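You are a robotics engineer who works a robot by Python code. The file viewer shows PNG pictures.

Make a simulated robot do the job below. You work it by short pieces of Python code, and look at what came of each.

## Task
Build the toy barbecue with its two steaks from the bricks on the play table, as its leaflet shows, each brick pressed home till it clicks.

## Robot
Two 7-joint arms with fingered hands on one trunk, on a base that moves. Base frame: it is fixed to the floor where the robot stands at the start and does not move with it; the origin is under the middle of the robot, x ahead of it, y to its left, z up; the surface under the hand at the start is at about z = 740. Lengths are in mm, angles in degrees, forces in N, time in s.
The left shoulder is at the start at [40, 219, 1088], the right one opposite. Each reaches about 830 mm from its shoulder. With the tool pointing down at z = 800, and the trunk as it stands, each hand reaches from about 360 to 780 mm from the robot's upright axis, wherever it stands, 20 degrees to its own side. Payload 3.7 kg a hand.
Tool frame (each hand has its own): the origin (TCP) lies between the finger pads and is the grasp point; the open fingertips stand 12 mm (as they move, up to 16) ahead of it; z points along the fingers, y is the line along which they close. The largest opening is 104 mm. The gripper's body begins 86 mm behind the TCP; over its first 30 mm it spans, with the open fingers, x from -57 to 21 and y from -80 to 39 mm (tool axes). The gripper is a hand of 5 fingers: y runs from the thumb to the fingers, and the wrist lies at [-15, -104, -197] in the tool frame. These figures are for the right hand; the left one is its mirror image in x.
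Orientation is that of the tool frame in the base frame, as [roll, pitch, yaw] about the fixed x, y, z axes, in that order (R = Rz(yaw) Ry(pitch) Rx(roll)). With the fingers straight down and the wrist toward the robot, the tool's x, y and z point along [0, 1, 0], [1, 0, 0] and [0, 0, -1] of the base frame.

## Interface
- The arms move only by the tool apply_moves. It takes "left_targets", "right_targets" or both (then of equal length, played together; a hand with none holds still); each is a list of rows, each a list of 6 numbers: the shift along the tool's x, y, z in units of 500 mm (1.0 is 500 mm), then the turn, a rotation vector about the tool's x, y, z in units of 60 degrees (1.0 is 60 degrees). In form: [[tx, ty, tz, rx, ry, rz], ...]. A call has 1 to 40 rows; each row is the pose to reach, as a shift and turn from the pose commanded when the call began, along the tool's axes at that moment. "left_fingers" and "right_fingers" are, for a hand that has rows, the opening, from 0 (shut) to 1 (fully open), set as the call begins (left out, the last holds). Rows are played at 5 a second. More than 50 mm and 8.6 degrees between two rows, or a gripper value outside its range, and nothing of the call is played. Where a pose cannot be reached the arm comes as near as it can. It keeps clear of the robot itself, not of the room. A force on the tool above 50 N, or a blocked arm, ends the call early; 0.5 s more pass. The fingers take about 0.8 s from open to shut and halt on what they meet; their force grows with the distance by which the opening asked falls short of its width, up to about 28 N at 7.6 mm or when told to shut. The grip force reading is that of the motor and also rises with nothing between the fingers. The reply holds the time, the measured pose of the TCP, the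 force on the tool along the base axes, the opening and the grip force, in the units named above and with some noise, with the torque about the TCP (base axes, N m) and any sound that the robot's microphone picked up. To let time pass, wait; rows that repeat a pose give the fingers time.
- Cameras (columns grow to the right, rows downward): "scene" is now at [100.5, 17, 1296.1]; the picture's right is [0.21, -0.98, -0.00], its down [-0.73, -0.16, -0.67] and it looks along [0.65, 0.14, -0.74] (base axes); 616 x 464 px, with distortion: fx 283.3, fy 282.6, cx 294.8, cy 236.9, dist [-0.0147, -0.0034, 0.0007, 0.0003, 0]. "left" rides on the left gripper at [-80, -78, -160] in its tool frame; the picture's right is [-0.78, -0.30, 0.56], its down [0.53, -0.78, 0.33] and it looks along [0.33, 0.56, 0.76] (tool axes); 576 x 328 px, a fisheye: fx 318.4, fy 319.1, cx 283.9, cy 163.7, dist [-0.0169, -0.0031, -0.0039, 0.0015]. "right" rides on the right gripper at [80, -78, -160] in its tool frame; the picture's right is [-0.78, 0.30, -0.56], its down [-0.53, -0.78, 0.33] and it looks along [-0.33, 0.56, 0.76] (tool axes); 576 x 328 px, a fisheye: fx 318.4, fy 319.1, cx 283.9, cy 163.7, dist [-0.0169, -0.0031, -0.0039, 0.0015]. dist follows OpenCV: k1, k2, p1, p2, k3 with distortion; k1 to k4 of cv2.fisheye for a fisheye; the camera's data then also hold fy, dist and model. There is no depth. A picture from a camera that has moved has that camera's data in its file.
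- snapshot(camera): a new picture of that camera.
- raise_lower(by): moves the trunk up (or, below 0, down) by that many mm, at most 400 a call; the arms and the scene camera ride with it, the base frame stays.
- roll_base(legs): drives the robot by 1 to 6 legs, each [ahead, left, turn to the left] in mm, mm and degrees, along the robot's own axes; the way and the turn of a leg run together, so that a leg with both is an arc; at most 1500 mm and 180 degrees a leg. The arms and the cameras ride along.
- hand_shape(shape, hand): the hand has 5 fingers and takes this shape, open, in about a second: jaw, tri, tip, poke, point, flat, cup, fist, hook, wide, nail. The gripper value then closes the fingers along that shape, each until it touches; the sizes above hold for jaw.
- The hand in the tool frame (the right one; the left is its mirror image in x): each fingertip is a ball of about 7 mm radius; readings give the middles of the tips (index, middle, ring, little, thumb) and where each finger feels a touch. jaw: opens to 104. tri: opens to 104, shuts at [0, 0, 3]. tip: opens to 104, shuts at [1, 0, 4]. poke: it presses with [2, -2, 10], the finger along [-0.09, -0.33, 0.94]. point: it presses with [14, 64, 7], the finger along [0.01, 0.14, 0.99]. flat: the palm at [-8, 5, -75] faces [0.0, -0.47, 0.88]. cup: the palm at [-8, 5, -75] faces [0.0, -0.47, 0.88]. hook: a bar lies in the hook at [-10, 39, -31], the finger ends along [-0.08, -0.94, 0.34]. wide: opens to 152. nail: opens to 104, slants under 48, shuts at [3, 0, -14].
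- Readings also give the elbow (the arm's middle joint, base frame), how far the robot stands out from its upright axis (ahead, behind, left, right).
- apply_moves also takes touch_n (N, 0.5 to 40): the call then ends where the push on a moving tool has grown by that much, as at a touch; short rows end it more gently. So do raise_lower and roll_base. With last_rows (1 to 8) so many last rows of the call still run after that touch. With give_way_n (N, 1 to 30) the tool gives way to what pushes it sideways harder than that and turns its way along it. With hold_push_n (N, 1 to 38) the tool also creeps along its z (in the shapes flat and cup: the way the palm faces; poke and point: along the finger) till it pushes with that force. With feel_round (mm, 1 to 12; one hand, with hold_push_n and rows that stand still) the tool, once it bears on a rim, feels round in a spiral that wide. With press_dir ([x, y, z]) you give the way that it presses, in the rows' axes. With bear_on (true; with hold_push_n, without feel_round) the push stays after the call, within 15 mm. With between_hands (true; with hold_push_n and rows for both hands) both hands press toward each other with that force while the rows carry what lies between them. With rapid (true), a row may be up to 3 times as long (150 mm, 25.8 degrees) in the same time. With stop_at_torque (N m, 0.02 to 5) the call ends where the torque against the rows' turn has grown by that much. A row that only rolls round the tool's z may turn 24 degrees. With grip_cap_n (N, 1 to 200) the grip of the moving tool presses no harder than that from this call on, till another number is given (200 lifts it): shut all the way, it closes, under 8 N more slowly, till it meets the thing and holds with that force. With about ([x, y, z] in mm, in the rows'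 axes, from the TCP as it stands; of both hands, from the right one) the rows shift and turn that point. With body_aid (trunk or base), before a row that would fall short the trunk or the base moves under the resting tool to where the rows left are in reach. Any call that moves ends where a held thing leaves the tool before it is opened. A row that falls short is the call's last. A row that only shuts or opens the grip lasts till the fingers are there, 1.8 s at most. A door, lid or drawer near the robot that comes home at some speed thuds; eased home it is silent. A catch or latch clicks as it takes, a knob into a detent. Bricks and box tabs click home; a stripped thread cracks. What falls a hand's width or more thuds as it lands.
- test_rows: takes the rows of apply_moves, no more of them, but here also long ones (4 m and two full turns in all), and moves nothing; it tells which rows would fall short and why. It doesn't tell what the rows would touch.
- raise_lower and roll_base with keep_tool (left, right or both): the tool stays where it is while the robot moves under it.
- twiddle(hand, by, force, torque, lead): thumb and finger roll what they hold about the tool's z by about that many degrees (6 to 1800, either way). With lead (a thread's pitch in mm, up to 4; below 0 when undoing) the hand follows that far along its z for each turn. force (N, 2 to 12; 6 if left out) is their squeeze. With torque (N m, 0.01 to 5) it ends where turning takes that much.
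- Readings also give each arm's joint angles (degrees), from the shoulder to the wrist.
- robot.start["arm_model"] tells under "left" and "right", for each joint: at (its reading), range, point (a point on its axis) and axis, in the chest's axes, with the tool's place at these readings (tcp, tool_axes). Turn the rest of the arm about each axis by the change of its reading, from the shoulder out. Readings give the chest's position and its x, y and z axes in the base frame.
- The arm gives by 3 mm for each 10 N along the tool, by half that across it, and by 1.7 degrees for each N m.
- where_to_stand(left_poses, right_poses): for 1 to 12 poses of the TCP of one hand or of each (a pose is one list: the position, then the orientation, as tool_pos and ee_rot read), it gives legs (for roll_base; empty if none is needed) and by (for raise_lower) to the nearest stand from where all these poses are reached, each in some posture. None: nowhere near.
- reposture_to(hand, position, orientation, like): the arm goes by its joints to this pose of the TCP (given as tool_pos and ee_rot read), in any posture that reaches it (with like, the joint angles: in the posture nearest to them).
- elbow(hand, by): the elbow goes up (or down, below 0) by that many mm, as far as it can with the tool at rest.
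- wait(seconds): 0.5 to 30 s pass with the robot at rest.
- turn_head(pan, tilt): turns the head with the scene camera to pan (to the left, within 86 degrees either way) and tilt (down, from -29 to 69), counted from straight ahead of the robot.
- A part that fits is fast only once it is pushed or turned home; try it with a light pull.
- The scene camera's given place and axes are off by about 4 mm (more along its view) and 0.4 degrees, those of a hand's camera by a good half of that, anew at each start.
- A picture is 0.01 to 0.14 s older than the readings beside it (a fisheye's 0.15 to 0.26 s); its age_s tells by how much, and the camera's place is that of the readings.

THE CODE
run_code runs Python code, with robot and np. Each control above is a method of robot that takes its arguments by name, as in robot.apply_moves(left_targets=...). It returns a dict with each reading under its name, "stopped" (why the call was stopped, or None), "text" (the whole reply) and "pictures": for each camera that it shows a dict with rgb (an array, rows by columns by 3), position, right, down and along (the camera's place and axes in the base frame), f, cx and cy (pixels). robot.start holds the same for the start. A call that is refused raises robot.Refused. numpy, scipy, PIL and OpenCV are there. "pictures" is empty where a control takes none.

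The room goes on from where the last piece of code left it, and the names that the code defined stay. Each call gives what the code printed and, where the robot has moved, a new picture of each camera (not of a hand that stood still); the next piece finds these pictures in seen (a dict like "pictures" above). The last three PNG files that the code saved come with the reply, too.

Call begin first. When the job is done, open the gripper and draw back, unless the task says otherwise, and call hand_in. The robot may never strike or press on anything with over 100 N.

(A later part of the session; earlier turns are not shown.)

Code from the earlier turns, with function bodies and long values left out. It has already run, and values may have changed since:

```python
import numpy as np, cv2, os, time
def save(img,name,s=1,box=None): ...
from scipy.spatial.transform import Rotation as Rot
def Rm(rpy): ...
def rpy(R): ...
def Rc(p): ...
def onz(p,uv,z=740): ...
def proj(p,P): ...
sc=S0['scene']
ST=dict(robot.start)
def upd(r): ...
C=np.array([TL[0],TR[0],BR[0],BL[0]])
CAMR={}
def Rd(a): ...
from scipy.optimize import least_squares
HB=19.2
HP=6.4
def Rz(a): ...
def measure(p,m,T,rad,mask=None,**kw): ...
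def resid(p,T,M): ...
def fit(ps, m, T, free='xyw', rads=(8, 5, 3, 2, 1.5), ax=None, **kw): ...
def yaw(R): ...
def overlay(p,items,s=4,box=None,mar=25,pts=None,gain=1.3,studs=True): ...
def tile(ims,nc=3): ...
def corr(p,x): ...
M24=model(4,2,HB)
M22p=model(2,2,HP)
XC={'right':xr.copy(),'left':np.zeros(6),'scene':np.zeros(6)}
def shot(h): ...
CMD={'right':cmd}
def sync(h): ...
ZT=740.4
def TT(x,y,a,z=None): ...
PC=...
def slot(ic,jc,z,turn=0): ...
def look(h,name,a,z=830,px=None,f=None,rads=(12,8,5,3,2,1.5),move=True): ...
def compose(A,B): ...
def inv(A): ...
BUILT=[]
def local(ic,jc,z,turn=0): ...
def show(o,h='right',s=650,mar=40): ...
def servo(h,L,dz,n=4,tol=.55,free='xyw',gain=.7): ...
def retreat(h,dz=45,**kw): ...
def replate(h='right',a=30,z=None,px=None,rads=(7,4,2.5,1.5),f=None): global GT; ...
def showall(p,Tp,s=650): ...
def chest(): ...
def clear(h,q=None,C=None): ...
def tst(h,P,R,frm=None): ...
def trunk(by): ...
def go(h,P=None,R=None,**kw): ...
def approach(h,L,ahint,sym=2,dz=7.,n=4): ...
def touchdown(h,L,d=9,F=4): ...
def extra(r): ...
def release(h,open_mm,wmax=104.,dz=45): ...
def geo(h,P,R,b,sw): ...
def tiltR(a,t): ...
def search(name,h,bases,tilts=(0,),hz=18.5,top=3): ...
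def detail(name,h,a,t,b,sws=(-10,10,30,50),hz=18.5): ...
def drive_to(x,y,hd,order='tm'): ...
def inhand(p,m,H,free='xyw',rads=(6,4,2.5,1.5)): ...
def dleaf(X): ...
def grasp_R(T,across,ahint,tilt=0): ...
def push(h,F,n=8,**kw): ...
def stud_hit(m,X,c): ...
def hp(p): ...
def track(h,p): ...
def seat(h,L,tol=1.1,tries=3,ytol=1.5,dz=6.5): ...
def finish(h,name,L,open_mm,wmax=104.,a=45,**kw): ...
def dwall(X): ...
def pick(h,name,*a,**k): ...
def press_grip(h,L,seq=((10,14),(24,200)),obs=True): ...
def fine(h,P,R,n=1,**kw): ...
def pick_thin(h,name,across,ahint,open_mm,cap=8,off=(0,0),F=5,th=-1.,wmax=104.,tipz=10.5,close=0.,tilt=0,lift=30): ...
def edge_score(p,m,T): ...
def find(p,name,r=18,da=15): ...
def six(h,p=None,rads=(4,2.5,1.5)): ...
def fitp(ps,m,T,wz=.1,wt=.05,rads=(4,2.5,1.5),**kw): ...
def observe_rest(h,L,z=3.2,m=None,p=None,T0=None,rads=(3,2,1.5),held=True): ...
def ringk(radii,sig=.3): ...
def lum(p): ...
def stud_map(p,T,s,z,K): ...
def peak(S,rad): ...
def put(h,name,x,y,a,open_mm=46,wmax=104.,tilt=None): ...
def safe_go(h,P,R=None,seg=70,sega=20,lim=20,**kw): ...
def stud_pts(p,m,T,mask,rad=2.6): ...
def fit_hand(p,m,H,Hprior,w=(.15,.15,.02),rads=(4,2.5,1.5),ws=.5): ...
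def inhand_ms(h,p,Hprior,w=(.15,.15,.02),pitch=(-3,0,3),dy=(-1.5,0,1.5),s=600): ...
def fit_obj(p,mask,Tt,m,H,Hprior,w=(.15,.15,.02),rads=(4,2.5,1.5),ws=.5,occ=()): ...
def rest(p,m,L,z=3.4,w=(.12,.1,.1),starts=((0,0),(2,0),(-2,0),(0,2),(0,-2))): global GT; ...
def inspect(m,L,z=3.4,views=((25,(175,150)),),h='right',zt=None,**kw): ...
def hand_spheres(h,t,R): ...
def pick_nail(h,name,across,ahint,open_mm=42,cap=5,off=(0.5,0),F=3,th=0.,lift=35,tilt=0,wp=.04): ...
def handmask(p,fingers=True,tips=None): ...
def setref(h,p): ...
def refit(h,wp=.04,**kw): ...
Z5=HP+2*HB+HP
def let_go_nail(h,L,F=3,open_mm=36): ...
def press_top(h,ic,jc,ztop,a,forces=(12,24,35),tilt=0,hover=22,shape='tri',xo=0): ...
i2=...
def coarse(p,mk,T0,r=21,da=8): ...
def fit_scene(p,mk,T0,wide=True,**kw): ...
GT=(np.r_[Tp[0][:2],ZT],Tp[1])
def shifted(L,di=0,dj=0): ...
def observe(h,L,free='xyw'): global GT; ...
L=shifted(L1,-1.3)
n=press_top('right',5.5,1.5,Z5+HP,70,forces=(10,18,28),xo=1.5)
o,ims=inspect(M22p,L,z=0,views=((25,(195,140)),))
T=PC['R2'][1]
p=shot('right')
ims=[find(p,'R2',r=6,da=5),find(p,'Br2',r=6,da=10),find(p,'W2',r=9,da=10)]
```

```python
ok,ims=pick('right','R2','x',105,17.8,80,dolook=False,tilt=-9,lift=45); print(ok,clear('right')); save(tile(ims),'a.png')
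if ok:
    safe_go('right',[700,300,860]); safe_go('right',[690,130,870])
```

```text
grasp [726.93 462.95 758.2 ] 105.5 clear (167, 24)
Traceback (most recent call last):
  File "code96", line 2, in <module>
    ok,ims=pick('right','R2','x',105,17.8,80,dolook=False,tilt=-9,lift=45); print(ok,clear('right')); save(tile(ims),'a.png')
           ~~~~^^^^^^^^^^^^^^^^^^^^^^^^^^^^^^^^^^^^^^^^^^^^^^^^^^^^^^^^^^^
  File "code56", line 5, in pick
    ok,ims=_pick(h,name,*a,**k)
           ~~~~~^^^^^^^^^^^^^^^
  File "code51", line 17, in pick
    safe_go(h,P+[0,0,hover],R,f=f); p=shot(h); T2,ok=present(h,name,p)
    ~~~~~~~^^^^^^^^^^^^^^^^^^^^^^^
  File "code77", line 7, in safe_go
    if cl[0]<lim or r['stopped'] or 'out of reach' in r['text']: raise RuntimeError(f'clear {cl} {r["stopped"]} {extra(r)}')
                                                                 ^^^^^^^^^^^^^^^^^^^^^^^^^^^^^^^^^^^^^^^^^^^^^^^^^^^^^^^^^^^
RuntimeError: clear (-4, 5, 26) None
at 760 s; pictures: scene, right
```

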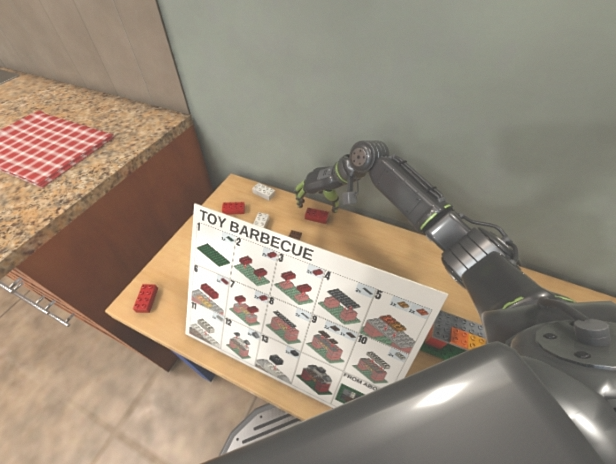

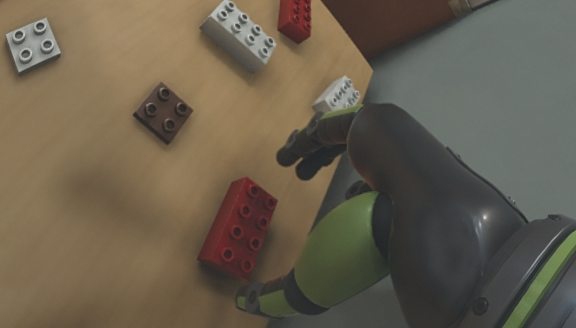

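```python
print(ST['right_elbow'],ST['right_joint angles'],ST['right_ft_force'])
def elbow(h,by):
    r=upd(robot.elbow(hand=h,by=by)); sync(h); print('elbow',r[h+'_elbow'],clear(h),np.round(r[h+'_joint angles']).tolist(),r['stopped'],extra(r))
elbow('right',90)
r=upd(robot.raise_lower(by=30,keep_tool='right')); sync('right'); sync('left'); print(r['chest position'],r['right_elbow'],r['right_tool_pos'],clear('right'),r['stopped'])
s5=shot('scene'); print(proj(s5,C)); save(overlay(s5,[],s=2,box=(150,150,500,440),pts=C,gain=1),'a.png')
```

```text
[599.2, 101.2, 969.0] [41.5, 36.9, -32.6, 71.4, 67.4, -63.6, -47.8] [-0.7, 0.2, 0.0]
elbow [642.0, 88.0, 1050.6] (44, 4, 25) [63.0, 48.0, -76.0, 71.0, 93.0, -43.0, -43.0] None 
[144.5, 174.7, 1177.1] [638.4, 94.8, 1070.7] [727.7, 462.9, 787.6] (56, 5, 25) None
[[195.97 216.54]
 [442.39 304.46]
 [375.02 429.95]
 [189.14 339.64]]
at 763 s; pictures: scene, left, a.png
```

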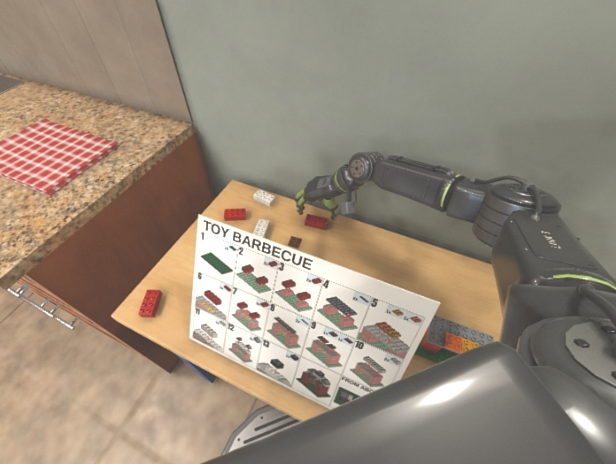

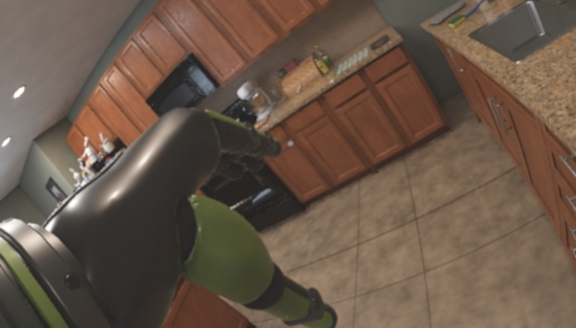

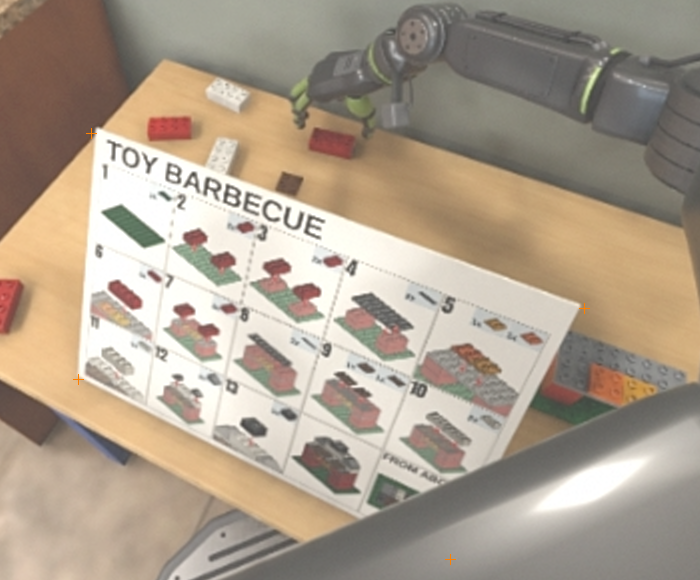

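```python
ok,ims=pick('right','R2','x',105,17.8,80,dolook=False,tilt=-9,lift=45); print(ok,clear('right'),ST['right_elbow']); save(tile(ims),'a.png')
if ok:
    safe_go('right',[700,300,860],seg=45,lim=30); safe_go('right',[690,130,870],seg=45,lim=30)
```

```text
grasp [726.93 462.95 758.2 ] 105.5 clear (167, 24)
safe_go 56 wall 23 [60, 46, -76, 68, 95, -40, -48]
  seen R2 [-1.63 -0.58  0.  ] -0.0 195 203 0.13
  seen R2 [ 0.54 -0.95  0.  ] 0.1 155 192 0.17
right t 768.2 pos [726.9, 462.7, 758.6] rot [179.7, 8.8, -164.3] F [0.0, -0.5, -0.5] w 57.5 g 12.1 
    right_touch: [[7.9, 31.5, 3.9], [-9.5, 31.2, 4.0], -, -, [0.2, -33.4, 3.2]]
right t 769.9 pos [726.7, 462.5, 805.1] rot [179.7, 8.9, -164.3] F [0.2, -0.3, 0.6] w 57.5 g 12.2 
    right_touch: [[8.1, 31.5, 3.6], [-9.1, 31.1, 4.1], -, -, [-0.5, -32.6, 2.8]]
[758.7 758.4 758.6 758.2] H [ 1.45 -1.55 18.05] [  8.81   0.27 -89.95] 148 0.1
True (64, 5, 24) [640.1, 88.9, 1076.7]
safe_go 83 wall 67 [54, 79, -73, 102, 99, -39, -45]
safe_go 107 wall 98 [52, 107, -85, 110, 134, -34, -86]
at 778 s; pictures: scene, right, a.png
```

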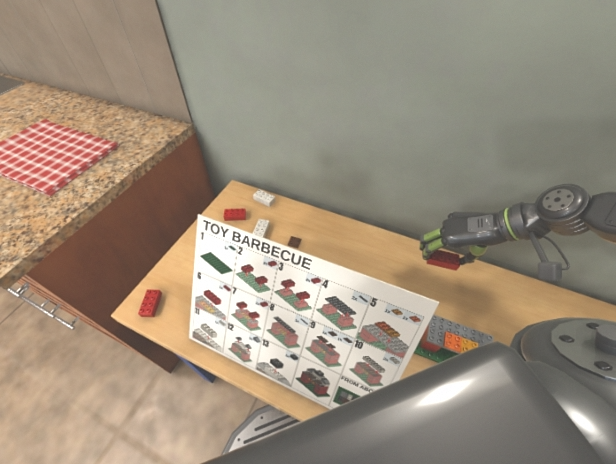

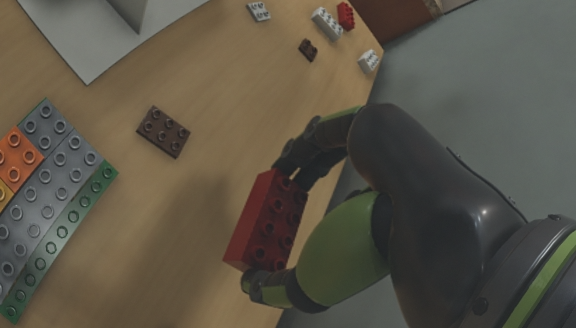

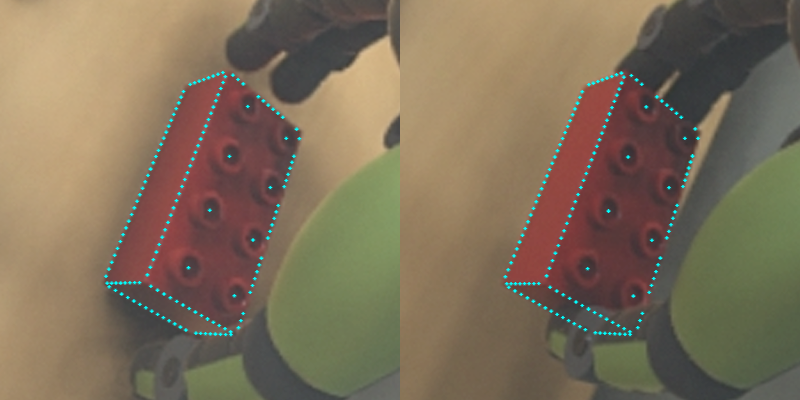

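```python
drive_to(150,70,22); upd(robot.turn_head(pan=-15,tilt=57)); print(CMD['right'][0])
safe_go('right',[660,-60,870],tiltR(98,-9)); ims=[refit('right',wp=.05)]
def place_beside(h,L0,off,ahint,hn,sym=2):
    # come down off by 'off' (i,j) past a neighbour hn high, then close up
    L1,o=approach(h,shifted(L0,*off),ahint,sym=sym,dz=hn+3,n=3); L=shifted(L1,-off[0],-off[1])
    if hn+3>9: go(h,CMD[h][0]-[0,0,hn+3-6],step=2,touch_n=3,hold=2,q=True)
    o=servo(h,shifted(L,off[0]*.25,off[1]*.25),min(5.6,hn-1),n=3)
    o=touchdown(h,L,d=7,F=3); return L,o
L,o=place_beside('right',local(4.5,3.5,Z5),(0,1.3),99,6.4); ims.append(show(o,s=600)); print(clear('right')); save(tile(ims),'a.png')
```

```text
drive clearance leaflet [308 146] wall [582  98]
base [151.7, 69.6, 22.2] t 781.3 None right_touch: [[8.1, 31.0, 4.1], [-9.0, 30.9, 4.0], -, -, [0.4, -33.3, 3.0]]
[ 606.5  -236.15  869.02]
safe_go 226 wall 155 [55, 77, -70, 104, 107, -50, -64]
  105.4 [ 1.61 -1.82 17.46] tilt in tool [0.18 1.   0.22] {'n': 140, 'med': 0.16, 'studs': 6, 'se': 1.19}
target [586.65  36.72 809.09] [ 179.57    9.81 -170.73] (115, 217)
  err [-2.03 -2.15 17.43] yaw 0.2 ncc 0.93 | plate [572.3  31.4 741.1] -81.1 (728, 23) 0.15
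  err [-0.18  0.57  9.7 ] yaw 0.2 ncc 0.93 | plate [573.7  32.4 740.8] -81.2 (719, 23) 0.15
  err [0.24 0.41 9.18] yaw 0.1 ncc 0.93 | plate [573.4  32.5 740.9] -81.2 (702, 24) 0.16
  err [0.29 1.   5.96] yaw 0.1 ncc 0.93 | plate [572.9  32.8 741.3] -81.2 (675, 23) 0.15
  err [0.48 0.73 5.44] yaw -0.3 ncc 0.93 | plate [572.1  32.2 741. ] -81.2 (662, 23) 0.14
  err [-0.66  0.47  5.03] yaw 0.2 ncc 0.93 | plate [572.5  33.  740.3] -81.2 (670, 25) 0.13
  err [-0.13  0.1   4.72] yaw 0.2 ncc 0.93 | plate [572.7  33.4 740.5] -81.2 (651, 24) 0.14
right t 795.2 pos [588.6, 35.7, 814.2] rot [179.9, 9.9, -170.9] F [-0.8, -0.2, 1.6] w 56.9 g 11.8 TOUCH
    right_touch: [[7.6, 30.5, 3.6], [-8.1, 30.4, 3.8], -, -, [-0.9, -32.8, 3.1]]
  err [-0.29  0.12  3.36] yaw -0.1 ncc 0.92 | plate [572.5  32.7 740.6] -80.7 (662, 23) 0.15
(119, 24, 217)
at 795 s; pictures: scene, right, left, a.png
```

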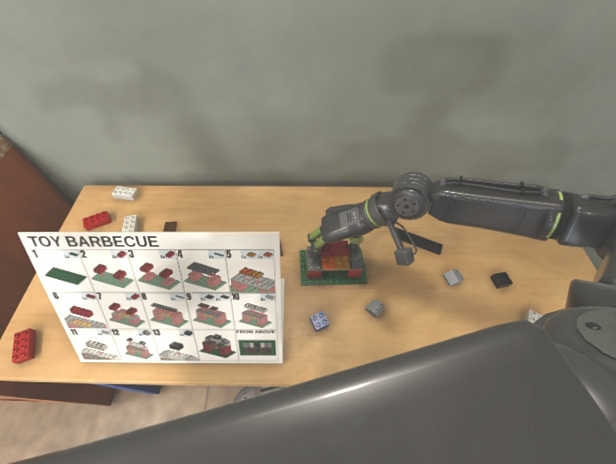

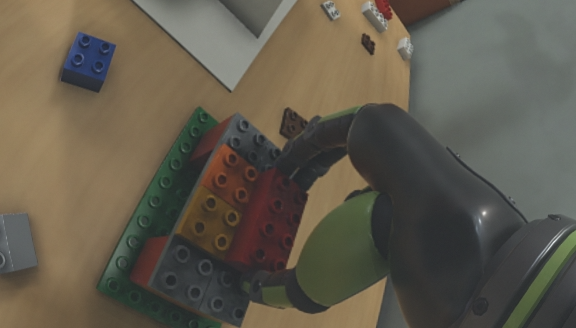

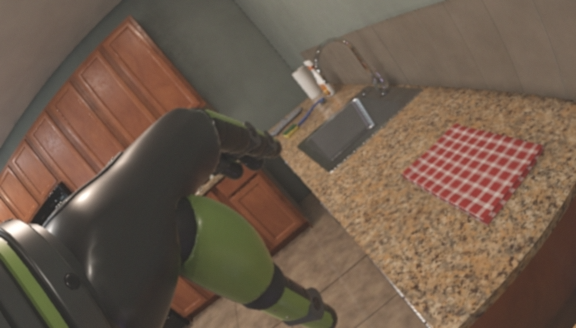

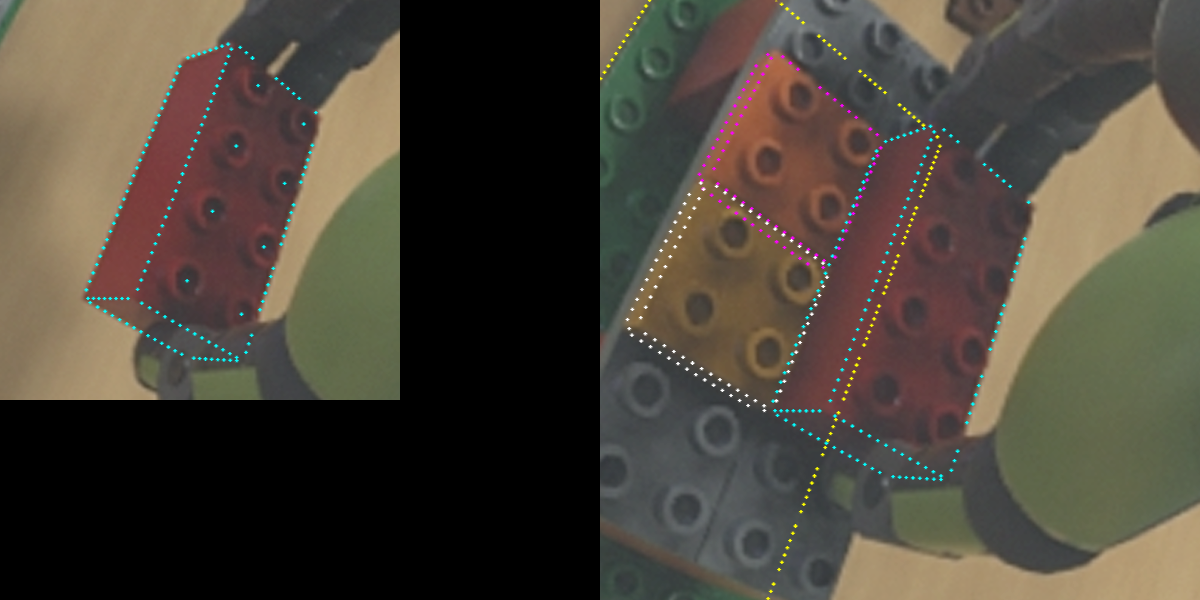

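```python
ck=press_grip('right',L); print('click',ck)
release('right',76)
if not ck:
    o,ims=inspect(M24,L,z=.8,views=((45,(195,150)),),w=(.03,.1,.1))
    n=press_top('right',4.5,3.5,Z5+HB,45,forces=(20,35),xo=1.5); print('clicks',n); ck=n>0
    go('right',CMD['right'][0]+[0,0,15],q=True); go('right',f=.5,q=True)
o,ims=inspect(M24,L,z=0,views=((45,(185,140)),))
if ck: BUILT.append(('R2',M24,L))
ims.append(showall(o['p'],o['Tp'],500)); save(tile(ims),'a.png')
```

```text
push 10 z [586.7, 37.3, 812.2] 812.5 F [0.4, -2.3, 8.7] T [-0.04, 0.01, 0.01]  right_touch: [[7.9, 30.9, 3.5], [-8.8, 29.9, 3.5], -, -, [-0.6, -32.3, 2.4]]
  err [-0.76  1.02  2.47] yaw 0.0 ncc 0.91 | plate [573.1  34.2 741.3] -80.7 (651, 25) 0.11
 push 24 z [587.1, 38.3, 807.1] 808.4 F [-0.6, -5.2, 23.9] T [0.01, 0.09, -0.05]  right_touch: [[10.1, 30.6, 5.2], [-9.2, 30.0, 3.0], -, -, [-1.3, -34.3, 2.8]]
  err [-1.41  2.08 -1.28] yaw 0.0 ncc 0.90 | plate [573.1  31.5 741. ] -80.7 (642, 24) 0.13
click False
 push 2 z [585.8, 37.4, 809.3] 809.3 F [-0.4, 0.7, 1.9] T [0.08, 0.07, 0.0]  right_touch: [[9.5, 29.6, 4.9], [-9.2, 29.9, 4.0], -, -, [-1.2, -32.4, 2.8]]
  rest [-0.63  0.54 -0.39] rot [-0.03 -0.08  0.05] {'n': 121, 'med': 0.14, 'studs': 8, 'se': 0.22} | plate [573.42  30.21 740.35] -80.57 (0.22, [0.1, 0.2])
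right t 815.2 pos [587.8, 31.1, 826.0] rot [-179.7, 0.0, 135.0] F [-0.3, 1.0, 1.2] w 0.0 g 27.8 TOUCH
  touch at [-2.73 -0.51  2.21]
 push 20 z [589.6, 34.8, 825.9] 825.0 F [0.4, -1.0, 19.8] T [0.12, 0.11, -0.02]  heard: click
 push 3 z [588.0, 31.5, 826.0] 824.8 F [0.4, 0.3, 2.7] T [0.02, 0.01, -0.02]  
clicks 1
  rest [-0.43  0.04  0.17] rot [ 0.39 -0.37 -0.03] {'n': 127, 'med': 0.13, 'studs': 8, 'se': 0.16} | plate [571.34  30.09 741.1 ] -80.6 (0.23, [0.0, 0.3])
at 823 s; pictures: scene, right, a.png
```

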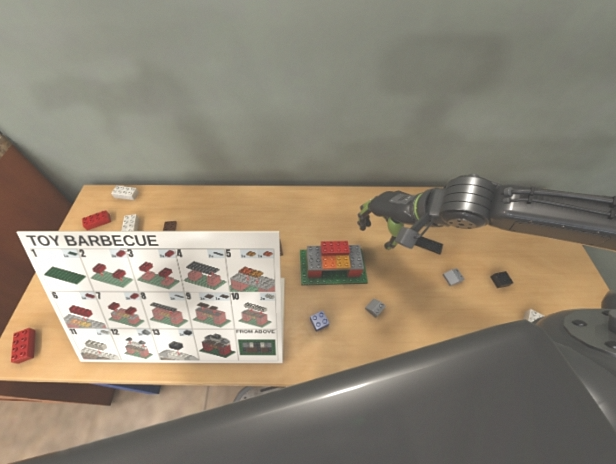

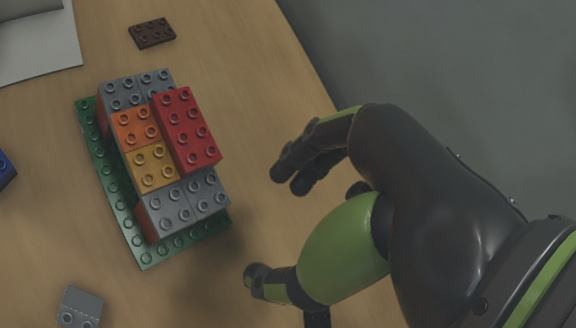

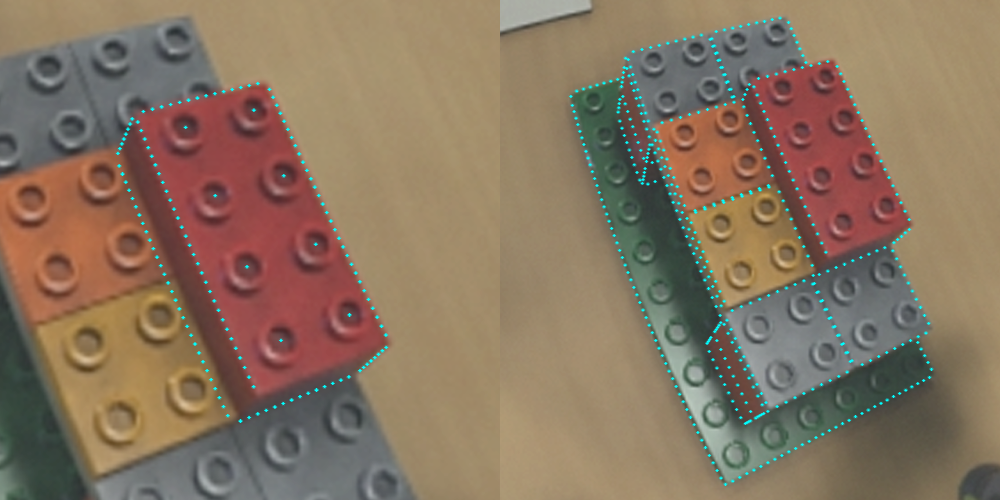

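```python
X=slot(7.5,2.5,HP+2*HB-6)[0]; a=yaw(GT[1])+90; R=Rd(a)
safe_go('right',X+[0,0,62],R,f=84/104); fine('right',X+[0,0,40],R)
r=go('right',CMD['right'][0]-[0,0,36.5],step=5,touch_n=3,hold=2); p1=shot('right')
assert not r['stopped']
r=go('right',f=0,grip_cap_n=10,hold=6)
G1=(np.array([568.,-17,ZT]),Rz(-83.4)); D=compose(G1,inv(GT)); P,R=compose(D,CMD['right'])
r=go('right',P,R,step=4,touch_n=6,hold=2)
go('right',f=80/104,hold=3,q=True); retreat('right',55,q=True)
GT=G1; p,Tp=replate(a=45,f=.5); save(tile([overlay(p1,[],s=500,box=(120,80,370,330)),showall(p,Tp,500)]),'a.png')
```

```text
safe_go 62 wall 215 [39, 66, -70, 138, 20, -82, 87]
right t 829.2 pos [579.6, -17.0, 784.4] rot [-179.6, 0.0, 99.7] F [-0.9, 1.4, 0.1] w 83.2 g 0.0 
right t 831.9 pos [579.6, -16.8, 784.6] rot [-179.6, 0.0, 99.7] F [0.0, 0.4, 0.4] w 58.5 g 10.2 
    right_touch: [[9.0, 32.0, 3.4], [-9.2, 32.0, 3.6], -, -, [-0.1, -32.0, 2.9]]
right t 834.9 pos [574.6, -64.2, 784.3] rot [-179.8, 0.1, 97.1] F [-0.6, -0.3, 0.7] w 58.5 g 9.8 
    right_touch: [[9.0, 32.5, 3.5], [-8.2, 32.7, 3.6], -, -, [-0.7, -31.6, 2.5]]
plate [568.38 -16.32 740.15] -83.07 {'n': (954, 26), 'med': (0.24, [0.0, 0.5])} shift [0.38 0.68]
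at 841 s; pictures: scene, right, a.png
```

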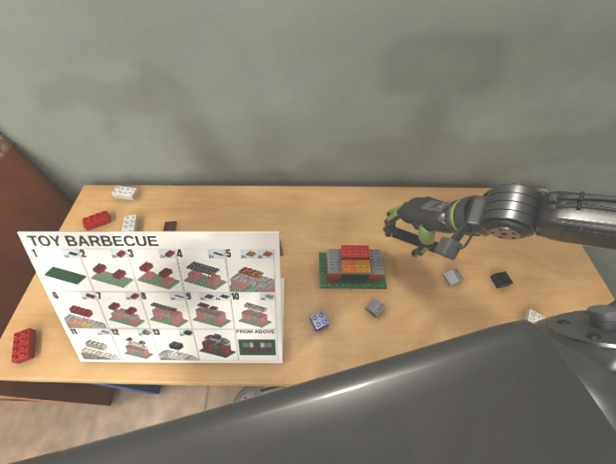

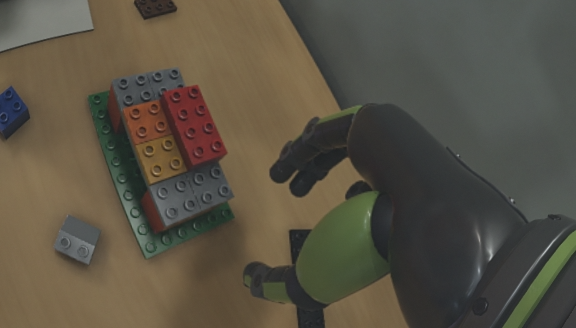

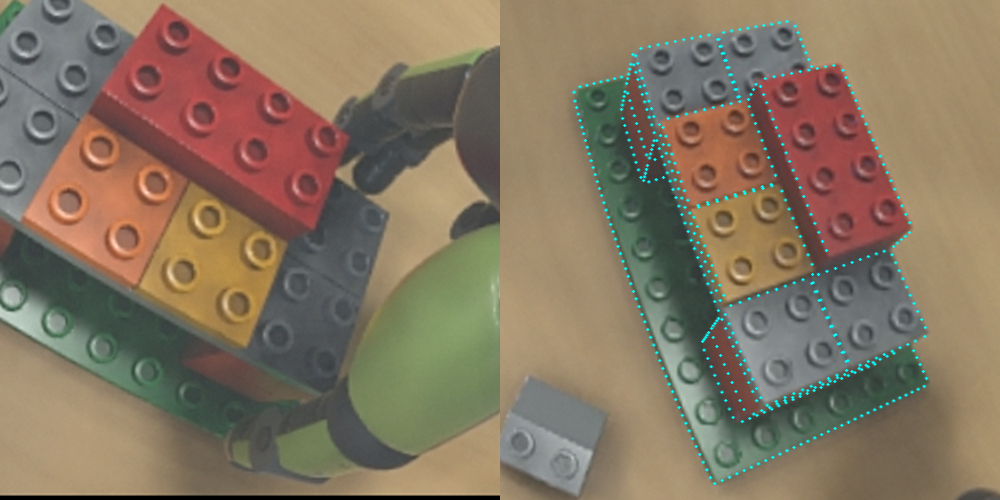

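```python
def relpose(x,y,dz,R):
    bx,by,bh=ST['robot x, y, heading']; return np.array([bx,by,chest()[0][2]+dz])+Rz(bh)@np.array([x,y,0.]),Rz(bh)@R
safe_go('right',[620,-190,980],Rd(30))
drive_to(60,70,0)
safe_go('right',*relpose(340,-440,-60,Rd(-10)))
print(ST['right_elbow'],onz(sc,[(576,400),(600,455)],0))
drive_to(112,395,-12,order='mt'); upd(robot.turn_head(pan=30,tilt=52))
print(CMD['left'][0],rpy(CMD['left'][1]),ST['left_elbow'])
```

```text
safe_go 237 wall 193 [40, 117, -56, 129, 88, -32, 17]
drive clearance leaflet [240 299] wall [368 194]
base [59.2, 70.7, 0.6] t 847.0 None 
safe_go 432 wall 434 [39, 123, -29, 124, 101, -55, 30]
[14.9, -421.9, 1315.5] [[  600.67 -1059.74     0.  ]
 [  413.04 -1075.34     0.  ]]
drive clearance leaflet [210 211] wall [251 342]
base [109.5, 392.5, -12.1] t 852.6 None 
[ 473.37  968.47 1302.34] [144.96  -0.06 132.54] [132.7, 907.8, 1185.3]
at 854 s; pictures: scene, right, left
```

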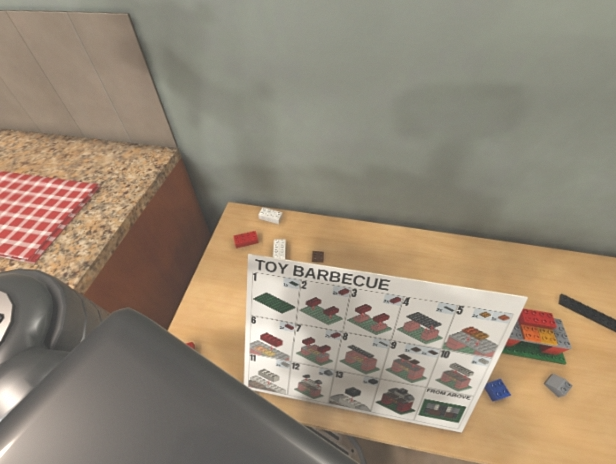

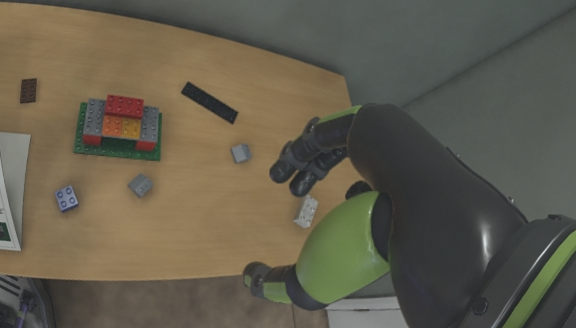

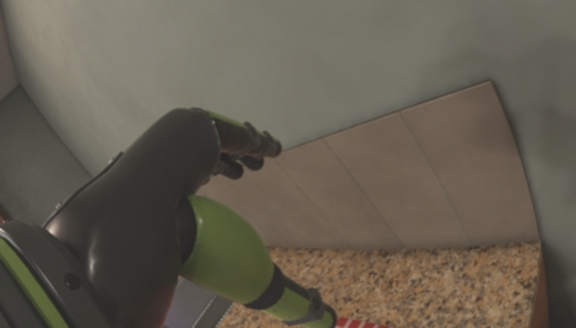

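```python
def dwall(X):
    X=np.atleast_2d(X); w=(857-X[:,0]-0.116*X[:,1])*.993
    dy=np.maximum((838+.116*X[:,0]-X[:,1])*.993,0); dz=np.maximum(X[:,2]-915,0); dx=np.maximum(200-X[:,0]-.116*X[:,1],0)
    return np.minimum(w,np.sqrt(dx**2+dy**2+dz**2))
safe_go('left',[520,760,1120],Rd(-10))
upd(robot.hand_shape(shape='tri',hand='left')); sync('left')
LC=[]; LR=[]
for P,a in(([560,730,930],-10),([590,720,850],-25),([600,750,850],-60),([660,700,860],-80),([610,690,830],10)):
    safe_go('left',P,Rd(a),f=.5); go('left',hold=2,q=True); p=shot('left'); p['mask']=handmask(p); LC.append(p); LR.append(Rm(ST['left_ee_rot']).T@Rc(p['raw'])); print(ST['left_elbow'])
save(tile([p['rgb'] for p in LC],2),'a.png')
```

```text
safe_go 206 wall 179 [89, 107, -58, 122, 95, -81, 20]
safe_go 113 wall 133 [75, 103, -87, 126, 64, -46, 36]
[217.9, 914.6, 1188.1]
safe_go 105 wall 112 [67, 93, -93, 113, 69, -30, 17]
[269.4, 908.2, 1170.4]
safe_go 152 wall 80 [67, 88, -90, 90, 125, -46, -66]
[295.2, 900.2, 1162.2]
safe_go 185 wall 54 [78, 70, -96, 72, 130, -62, -81]
[381.5, 856.5, 1142.8]
safe_go 97 wall 103 [71, 81, -99, 118, 32, -55, 84]
[328.8, 885.6, 1150.9]
at 881 s; pictures: scene, left, a.png
```

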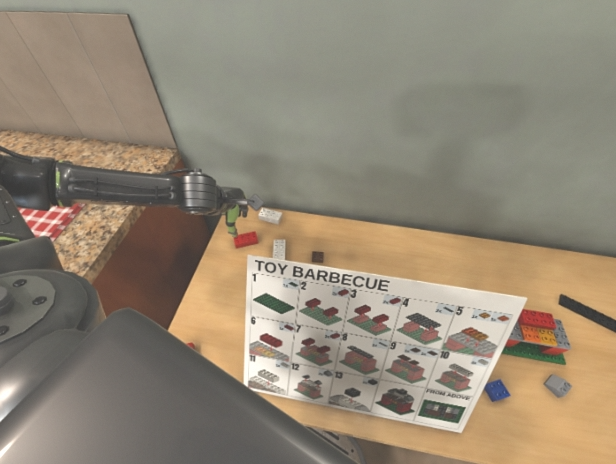

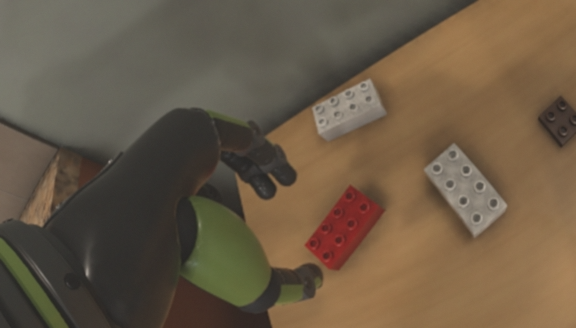

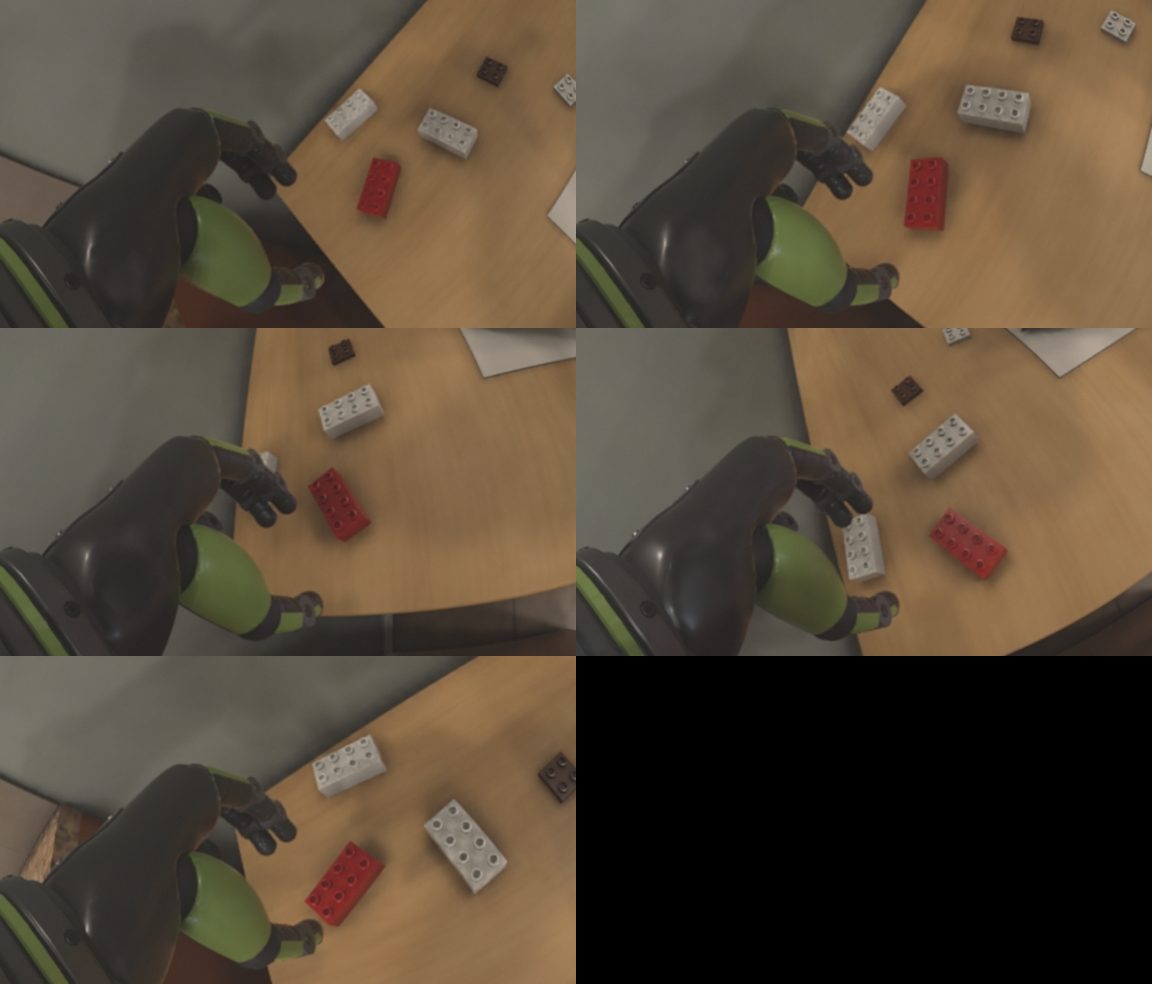

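```python
CAMR['left']=Rot.from_matrix(LR+[CAMR['left']]).mean().as_matrix()
names=['R1','W1','W2','Br2']; xl=np.zeros(6)
for n in names:
    T,inf=fit(LC,PC[n][0],PC[n][1],'xyw',rads=(10,7,5,3),sil_only=True); PC[n][1]=T
for it,rad in enumerate((5,3.5,2.5,2)):
    MM={k:[measure(corr(p,xl),PC[k][0],PC[k][1],rad,sil_only=True) for p in LC] for k in names}
    def f(x):
        out=[]; cp=[corr(p,x[:6]) for p in LC]
        for i,k in enumerate(names):
            v=x[6+3*i:9+3*i]; T=TT(*v)
            out+=[resid(p,T,M) for p,M in zip(cp,MM[k]) if M is not None and len(M['X'])]
        return np.concatenate(out+[np.tile(x[:3]/2.5*.3,30),np.tile(x[3:6]/.25*.3,30)])
    s2=least_squares(f,np.r_[xl,np.concatenate([[PC[k][1][0][0],PC[k][1][0][1],yaw(PC[k][1][1])] for k in names])],loss='cauchy',f_scale=.7); xl=s2.x[:6]
    for i,k in enumerate(names): PC[k][1]=TT(*s2.x[6+3*i:9+3*i])
print(np.round(s2.x,2).tolist(),np.median(np.abs(s2.fun)))
XC['left']=xl.copy()
save(tile([overlay(corr(LC[i],xl),[PC[k]],s=260,mar=8) for i in (1,3,4) for k in names],4),'a.png')
```

```text
[-2.57, 0.11, 2.08, 0.3, 0.49, -0.16, 621.82, 684.58, 124.6, 727.39, 651.13, 88.84, 614.47, 581.62, 17.56, 631.98, 477.96, 12.91] 0.23026140698114644
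at 881 s; pictures: a.png
```

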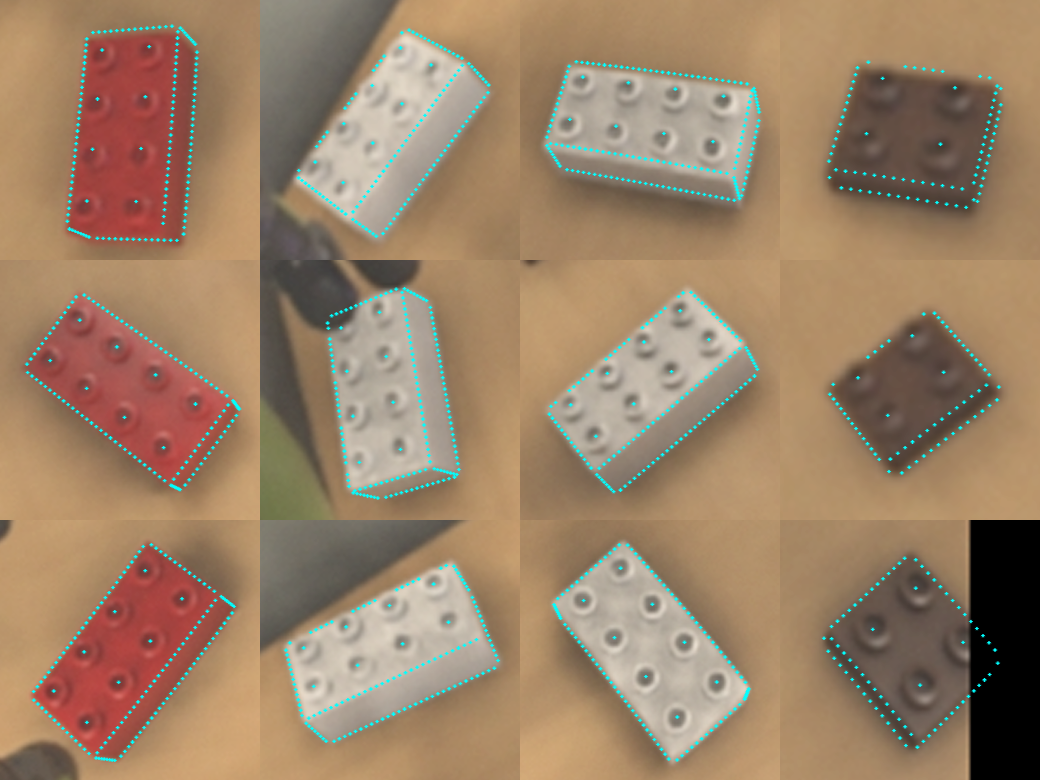

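```python
ok,ims=pick('left','R1','x',-55,16,80,dolook=False,lift=50); print(ok,clear('left')); save(tile(ims),'a.png')
if ok: safe_go('left',[560,740,930],Rd(-30)); safe_go('left',[500,720,1110],Rd(-10))
```

```text
grasp [621.82 684.58 756.4 ] -55.4 clear (162, 79)
safe_go 93 wall 89 [72, 77, -104, 90, 120, -29, -54]
  seen R1 [0.06 0.42 0.  ] 0.1 176 210 0.06
  seen R1 [1.66 0.41 0.  ] 0.0 137 207 0.09
left t 888.9 pos [622.8, 685.2, 756.9] rot [-179.9, 0.1, 35.0] F [-0.3, 0.4, -0.9] w 57.3 g 11.6 
    left_touch: [[-7.5, 28.9, 3.8], [9.9, 29.9, 4.1], -, -, [0.4, -34.0, 2.7]]
left t 890.9 pos [622.7, 684.8, 807.8] rot [-180.0, 0.1, 35.0] F [0.4, 0.3, -0.4] w 58.3 g 11.4 
    left_touch: [[-8.7, 29.2, 4.4], [9.6, 29.8, 4.6], -, -, [-0.1, -33.9, 3.4]]
[756.2 756.2 756.9 756.4] H [ 0.94 -1.6  16.01] [-0.06  0.04 89.02] 138 0.1
True (145, 18, 91)
safe_go 132 wall 126 [83, 104, -93, 118, 90, -44, -5]
safe_go 164 wall 192 [95, 106, -61, 131, 94, -84, 29]
at 898 s; pictures: scene, left, a.png
```

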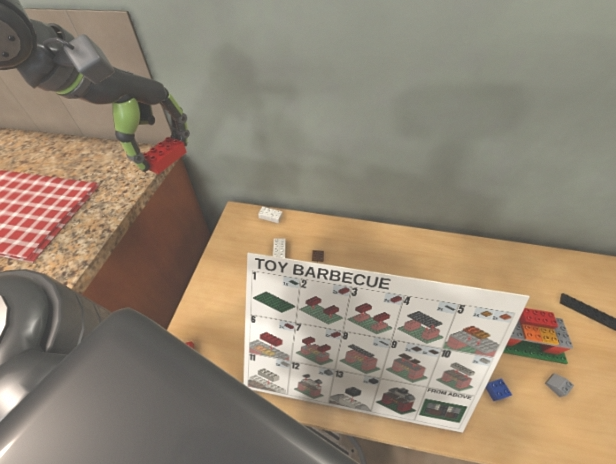

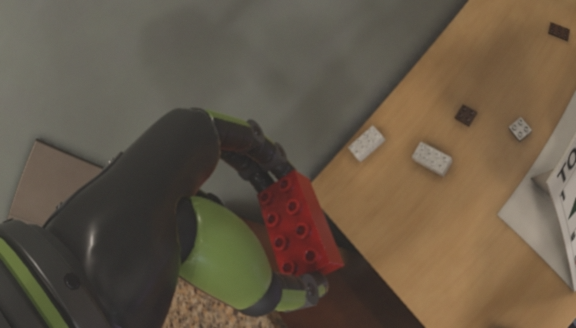

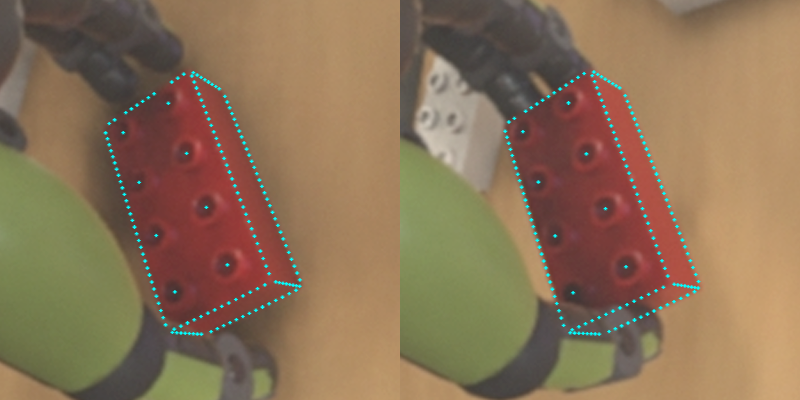

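```python
def deliver(name,x,y,a,open_mm):
    drive_to(30,-215,-12); upd(robot.turn_head(pan=12,tilt=56))
    c=CMD['left']; print(c[0],clear('left'))
    safe_go('left',[x+10,y+40,1060],Rd(a)); safe_go('left',[x,y,800],Rd(a))
    im=put('left',name,x,y,a,open_mm); print(name,PC[name][1][0],yaw(PC[name][1][1]),clear('left'))
    return im
def left_up():
    c=CMD['left'][0]; safe_go('left',[c[0],c[1]+20,1080]); safe_go('left',*relpose(320,400,-60,Rd(0)))
im=deliver('R1',425,-150,5,78); save(im,'a.png')
```

```text
drive clearance leaflet [111 290] wall [192 457]
base [31.3, -207.1, -12.5] t 902.0 None left_touch: [[-8.8, 30.5, 4.5], [9.0, 30.5, 3.6], -, -, [-1.1, -34.0, 2.9]]
[ 420.72  121.39 1111.76] (116, 24, 355)
safe_go 116 wall 369 [102, 51, -79, 139, 73, -107, 100]
safe_go 42 wall 375 [71, 39, -111, 129, 24, -93, 118]
safe_go 41 wall 375 [71, 39, -111, 128, 24, -93, 118]
left t 918.8 pos [428.2, -149.0, 757.7] rot [179.9, -0.4, 95.2] F [0.1, -0.1, 0.0] w 57.5 g 12.0 TOUCH
    left_touch: [[-9.0, 30.3, 4.2], [9.0, 29.9, 4.4], -, -, [-0.8, -34.0, 2.7]]
  seen R1 [0.88 0.74 0.  ] 0.4 184 210 0.07
R1 [ 426.02 -149.4   740.4 ] -175.3662055993837 (39, 8, 378)
at 922 s; pictures: scene, right, left, a.png
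```

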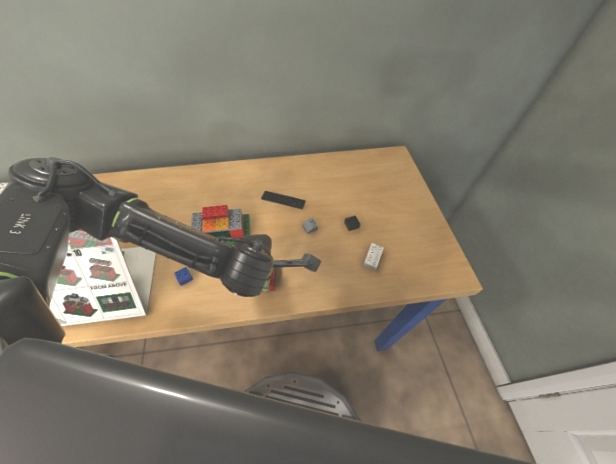

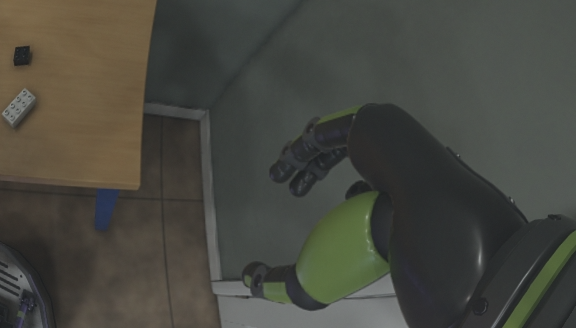

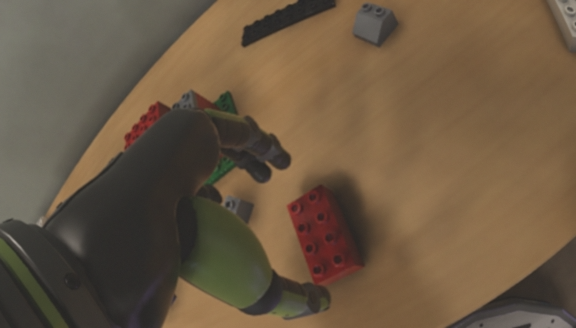

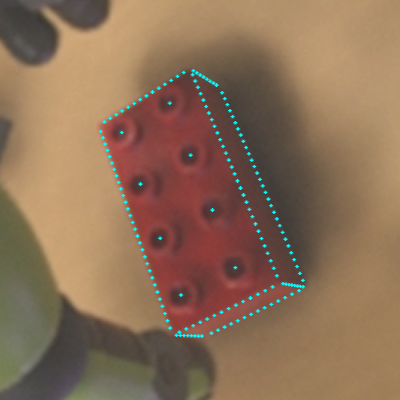

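```python
safe_go('left',[400,-150,900],Rd(-15)); safe_go('left',[410,-100,1090],Rd(-15)); safe_go('left',[440,120,1110],Rd(-12))
drive_to(112,395,-12); upd(robot.turn_head(pan=30,tilt=52))
safe_go('left',[590,690,900],Rd(-50),f=.5)
ims=[look('left','W2',-50,move=False,rads=(6,4,2))]
ok,i2=pick('left','W2','y',-72,16,50,dolook=False,lift=50); print(ok,clear('left')); save(tile(ims+i2),'a.png')
if ok: safe_go('left',[580,700,900],Rd(-50)); safe_go('left',[500,720,1110],Rd(-20))
```

```text
safe_go 62 wall 379 [85, 48, -106, 144, 35, -86, 100]
left t 924.1 pos [401.4, -151.2, 898.2] rot [-179.7, 0.2, 74.9] F [0.8, -0.2, -0.5] w 80.2 g 0.0 
    left hand out of reach, approached as far as the arm can: row 1 (row 1: joint 4 at its end (1 is at the shoulder); short by 23.0 mm and 0.0 degrees)
Traceback (most recent call last):
  File "code107", line 2, in <module>
    safe_go('left',[400,-150,900],Rd(-15)); safe_go('left',[410,-100,1090],Rd(-15)); safe_go('left',[440,120,1110],Rd(-12))
                                            ~~~~~~~^^^^^^^^^^^^^^^^^^^^^^^^^^^^^^^^
  File "code77", line 7, in safe_go
    if cl[0]<lim or r['stopped'] or 'out of reach' in r['text']: raise RuntimeError(f'clear {cl} {r["stopped"]} {extra(r)}')
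                                                                 ^^^^^^^^^^^^^^^^^^^^^^^^^^^^^^^^^^^^^^^^^^^^^^^^^^^^^^^^^^^
RuntimeError: clear (93, 8, 379) None left hand out of reach, approached as far as the arm can: row 1 (row 1: joint 4 at its end (1 is at the shoulder); short by 23.0 mm and 0.0 degrees)
at 924 s; pictures: scene, left
```

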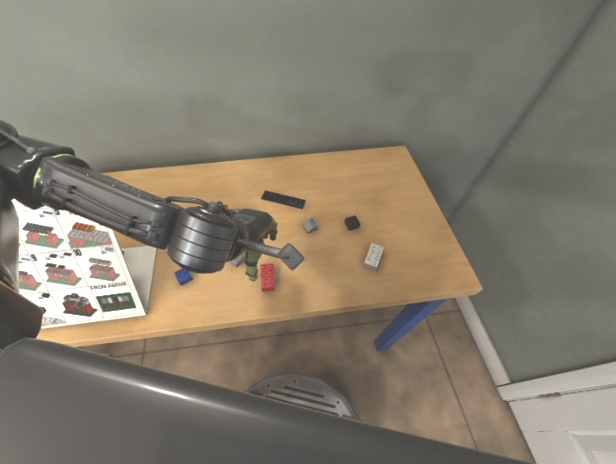

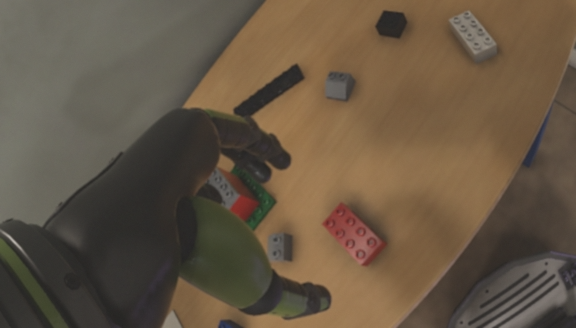

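```python
safe_go('left',[470,-130,960],Rd(-15)); safe_go('left',[470,-80,1100],Rd(-15)); safe_go('left',[450,120,1110],Rd(-12))
drive_to(112,395,-12); upd(robot.turn_head(pan=30,tilt=52))
safe_go('left',[590,690,900],Rd(-50),f=.5)
ims=[look('left','W2',-50,move=False,rads=(6,4,2))]
ok,i2=pick('left','W2','y',-72,16,50,dolook=False,lift=50); print(ok,clear('left')); save(tile(ims+i2),'a.png')
if ok: safe_go('left',[580,700,900],Rd(-50)); safe_go('left',[500,720,1110],Rd(-20))
```

```text
safe_go 121 wall 335 [96, 56, -100, 136, 52, -78, 84]
safe_go 165 wall 330 [114, 65, -87, 132, 80, -86, 65]
safe_go 111 wall 326 [114, 100, -80, 127, 90, -87, 27]
drive clearance leaflet [111 285] wall [175 460]
base [118.6, 399.0, -12.9] t 936.5 None 
safe_go 129 wall 120 [92, 93, -106, 110, 101, -43, -27]
W2 [613.56 582.29 740.4 ] 17.6 moved [-0.9   0.67  0.  ] 182 0.16
grasp [613.56 582.29 756.4 ] -72.4 clear (116, 114)
safe_go 97 wall 115 [79, 66, -112, 95, 117, -30, -54]
  seen W2 [1.45 0.2  0.  ] -0.4 145 210 0.12
  seen W2 [ 3.33 -1.46  0.  ] -0.7 140 207 0.1
left t 948.4 pos [614.6, 584.6, 757.0] rot [-179.9, 0.4, 17.1] F [-0.5, -0.8, 0.4] w 25.7 g 11.5 
    left_touch: [[-9.0, 14.1, 4.4], [9.8, 14.1, 3.2], -, -, [0.0, -17.5, 2.7]]
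left t 950.5 pos [616.0, 585.4, 805.7] rot [-179.9, 0.2, 17.1] F [-0.2, -0.5, 0.7] w 25.7 g 12.0 
    left_touch: [[-9.5, 14.6, 3.8], [9.4, 13.9, 4.1], -, -, [0.0, -18.6, 2.9]]
[757.1 757.2 757.  756.4] H [ 1.38 -0.86 16.52] [-0.13 -0.36 -2.35] 118 0.14
True (99, 18, 112)
safe_go 98 wall 130 [92, 95, -107, 111, 102, -42, -30]
safe_go 147 wall 175 [103, 107, -67, 129, 99, -84, 17]
at 958 s; pictures: scene, right, left, a.png
```

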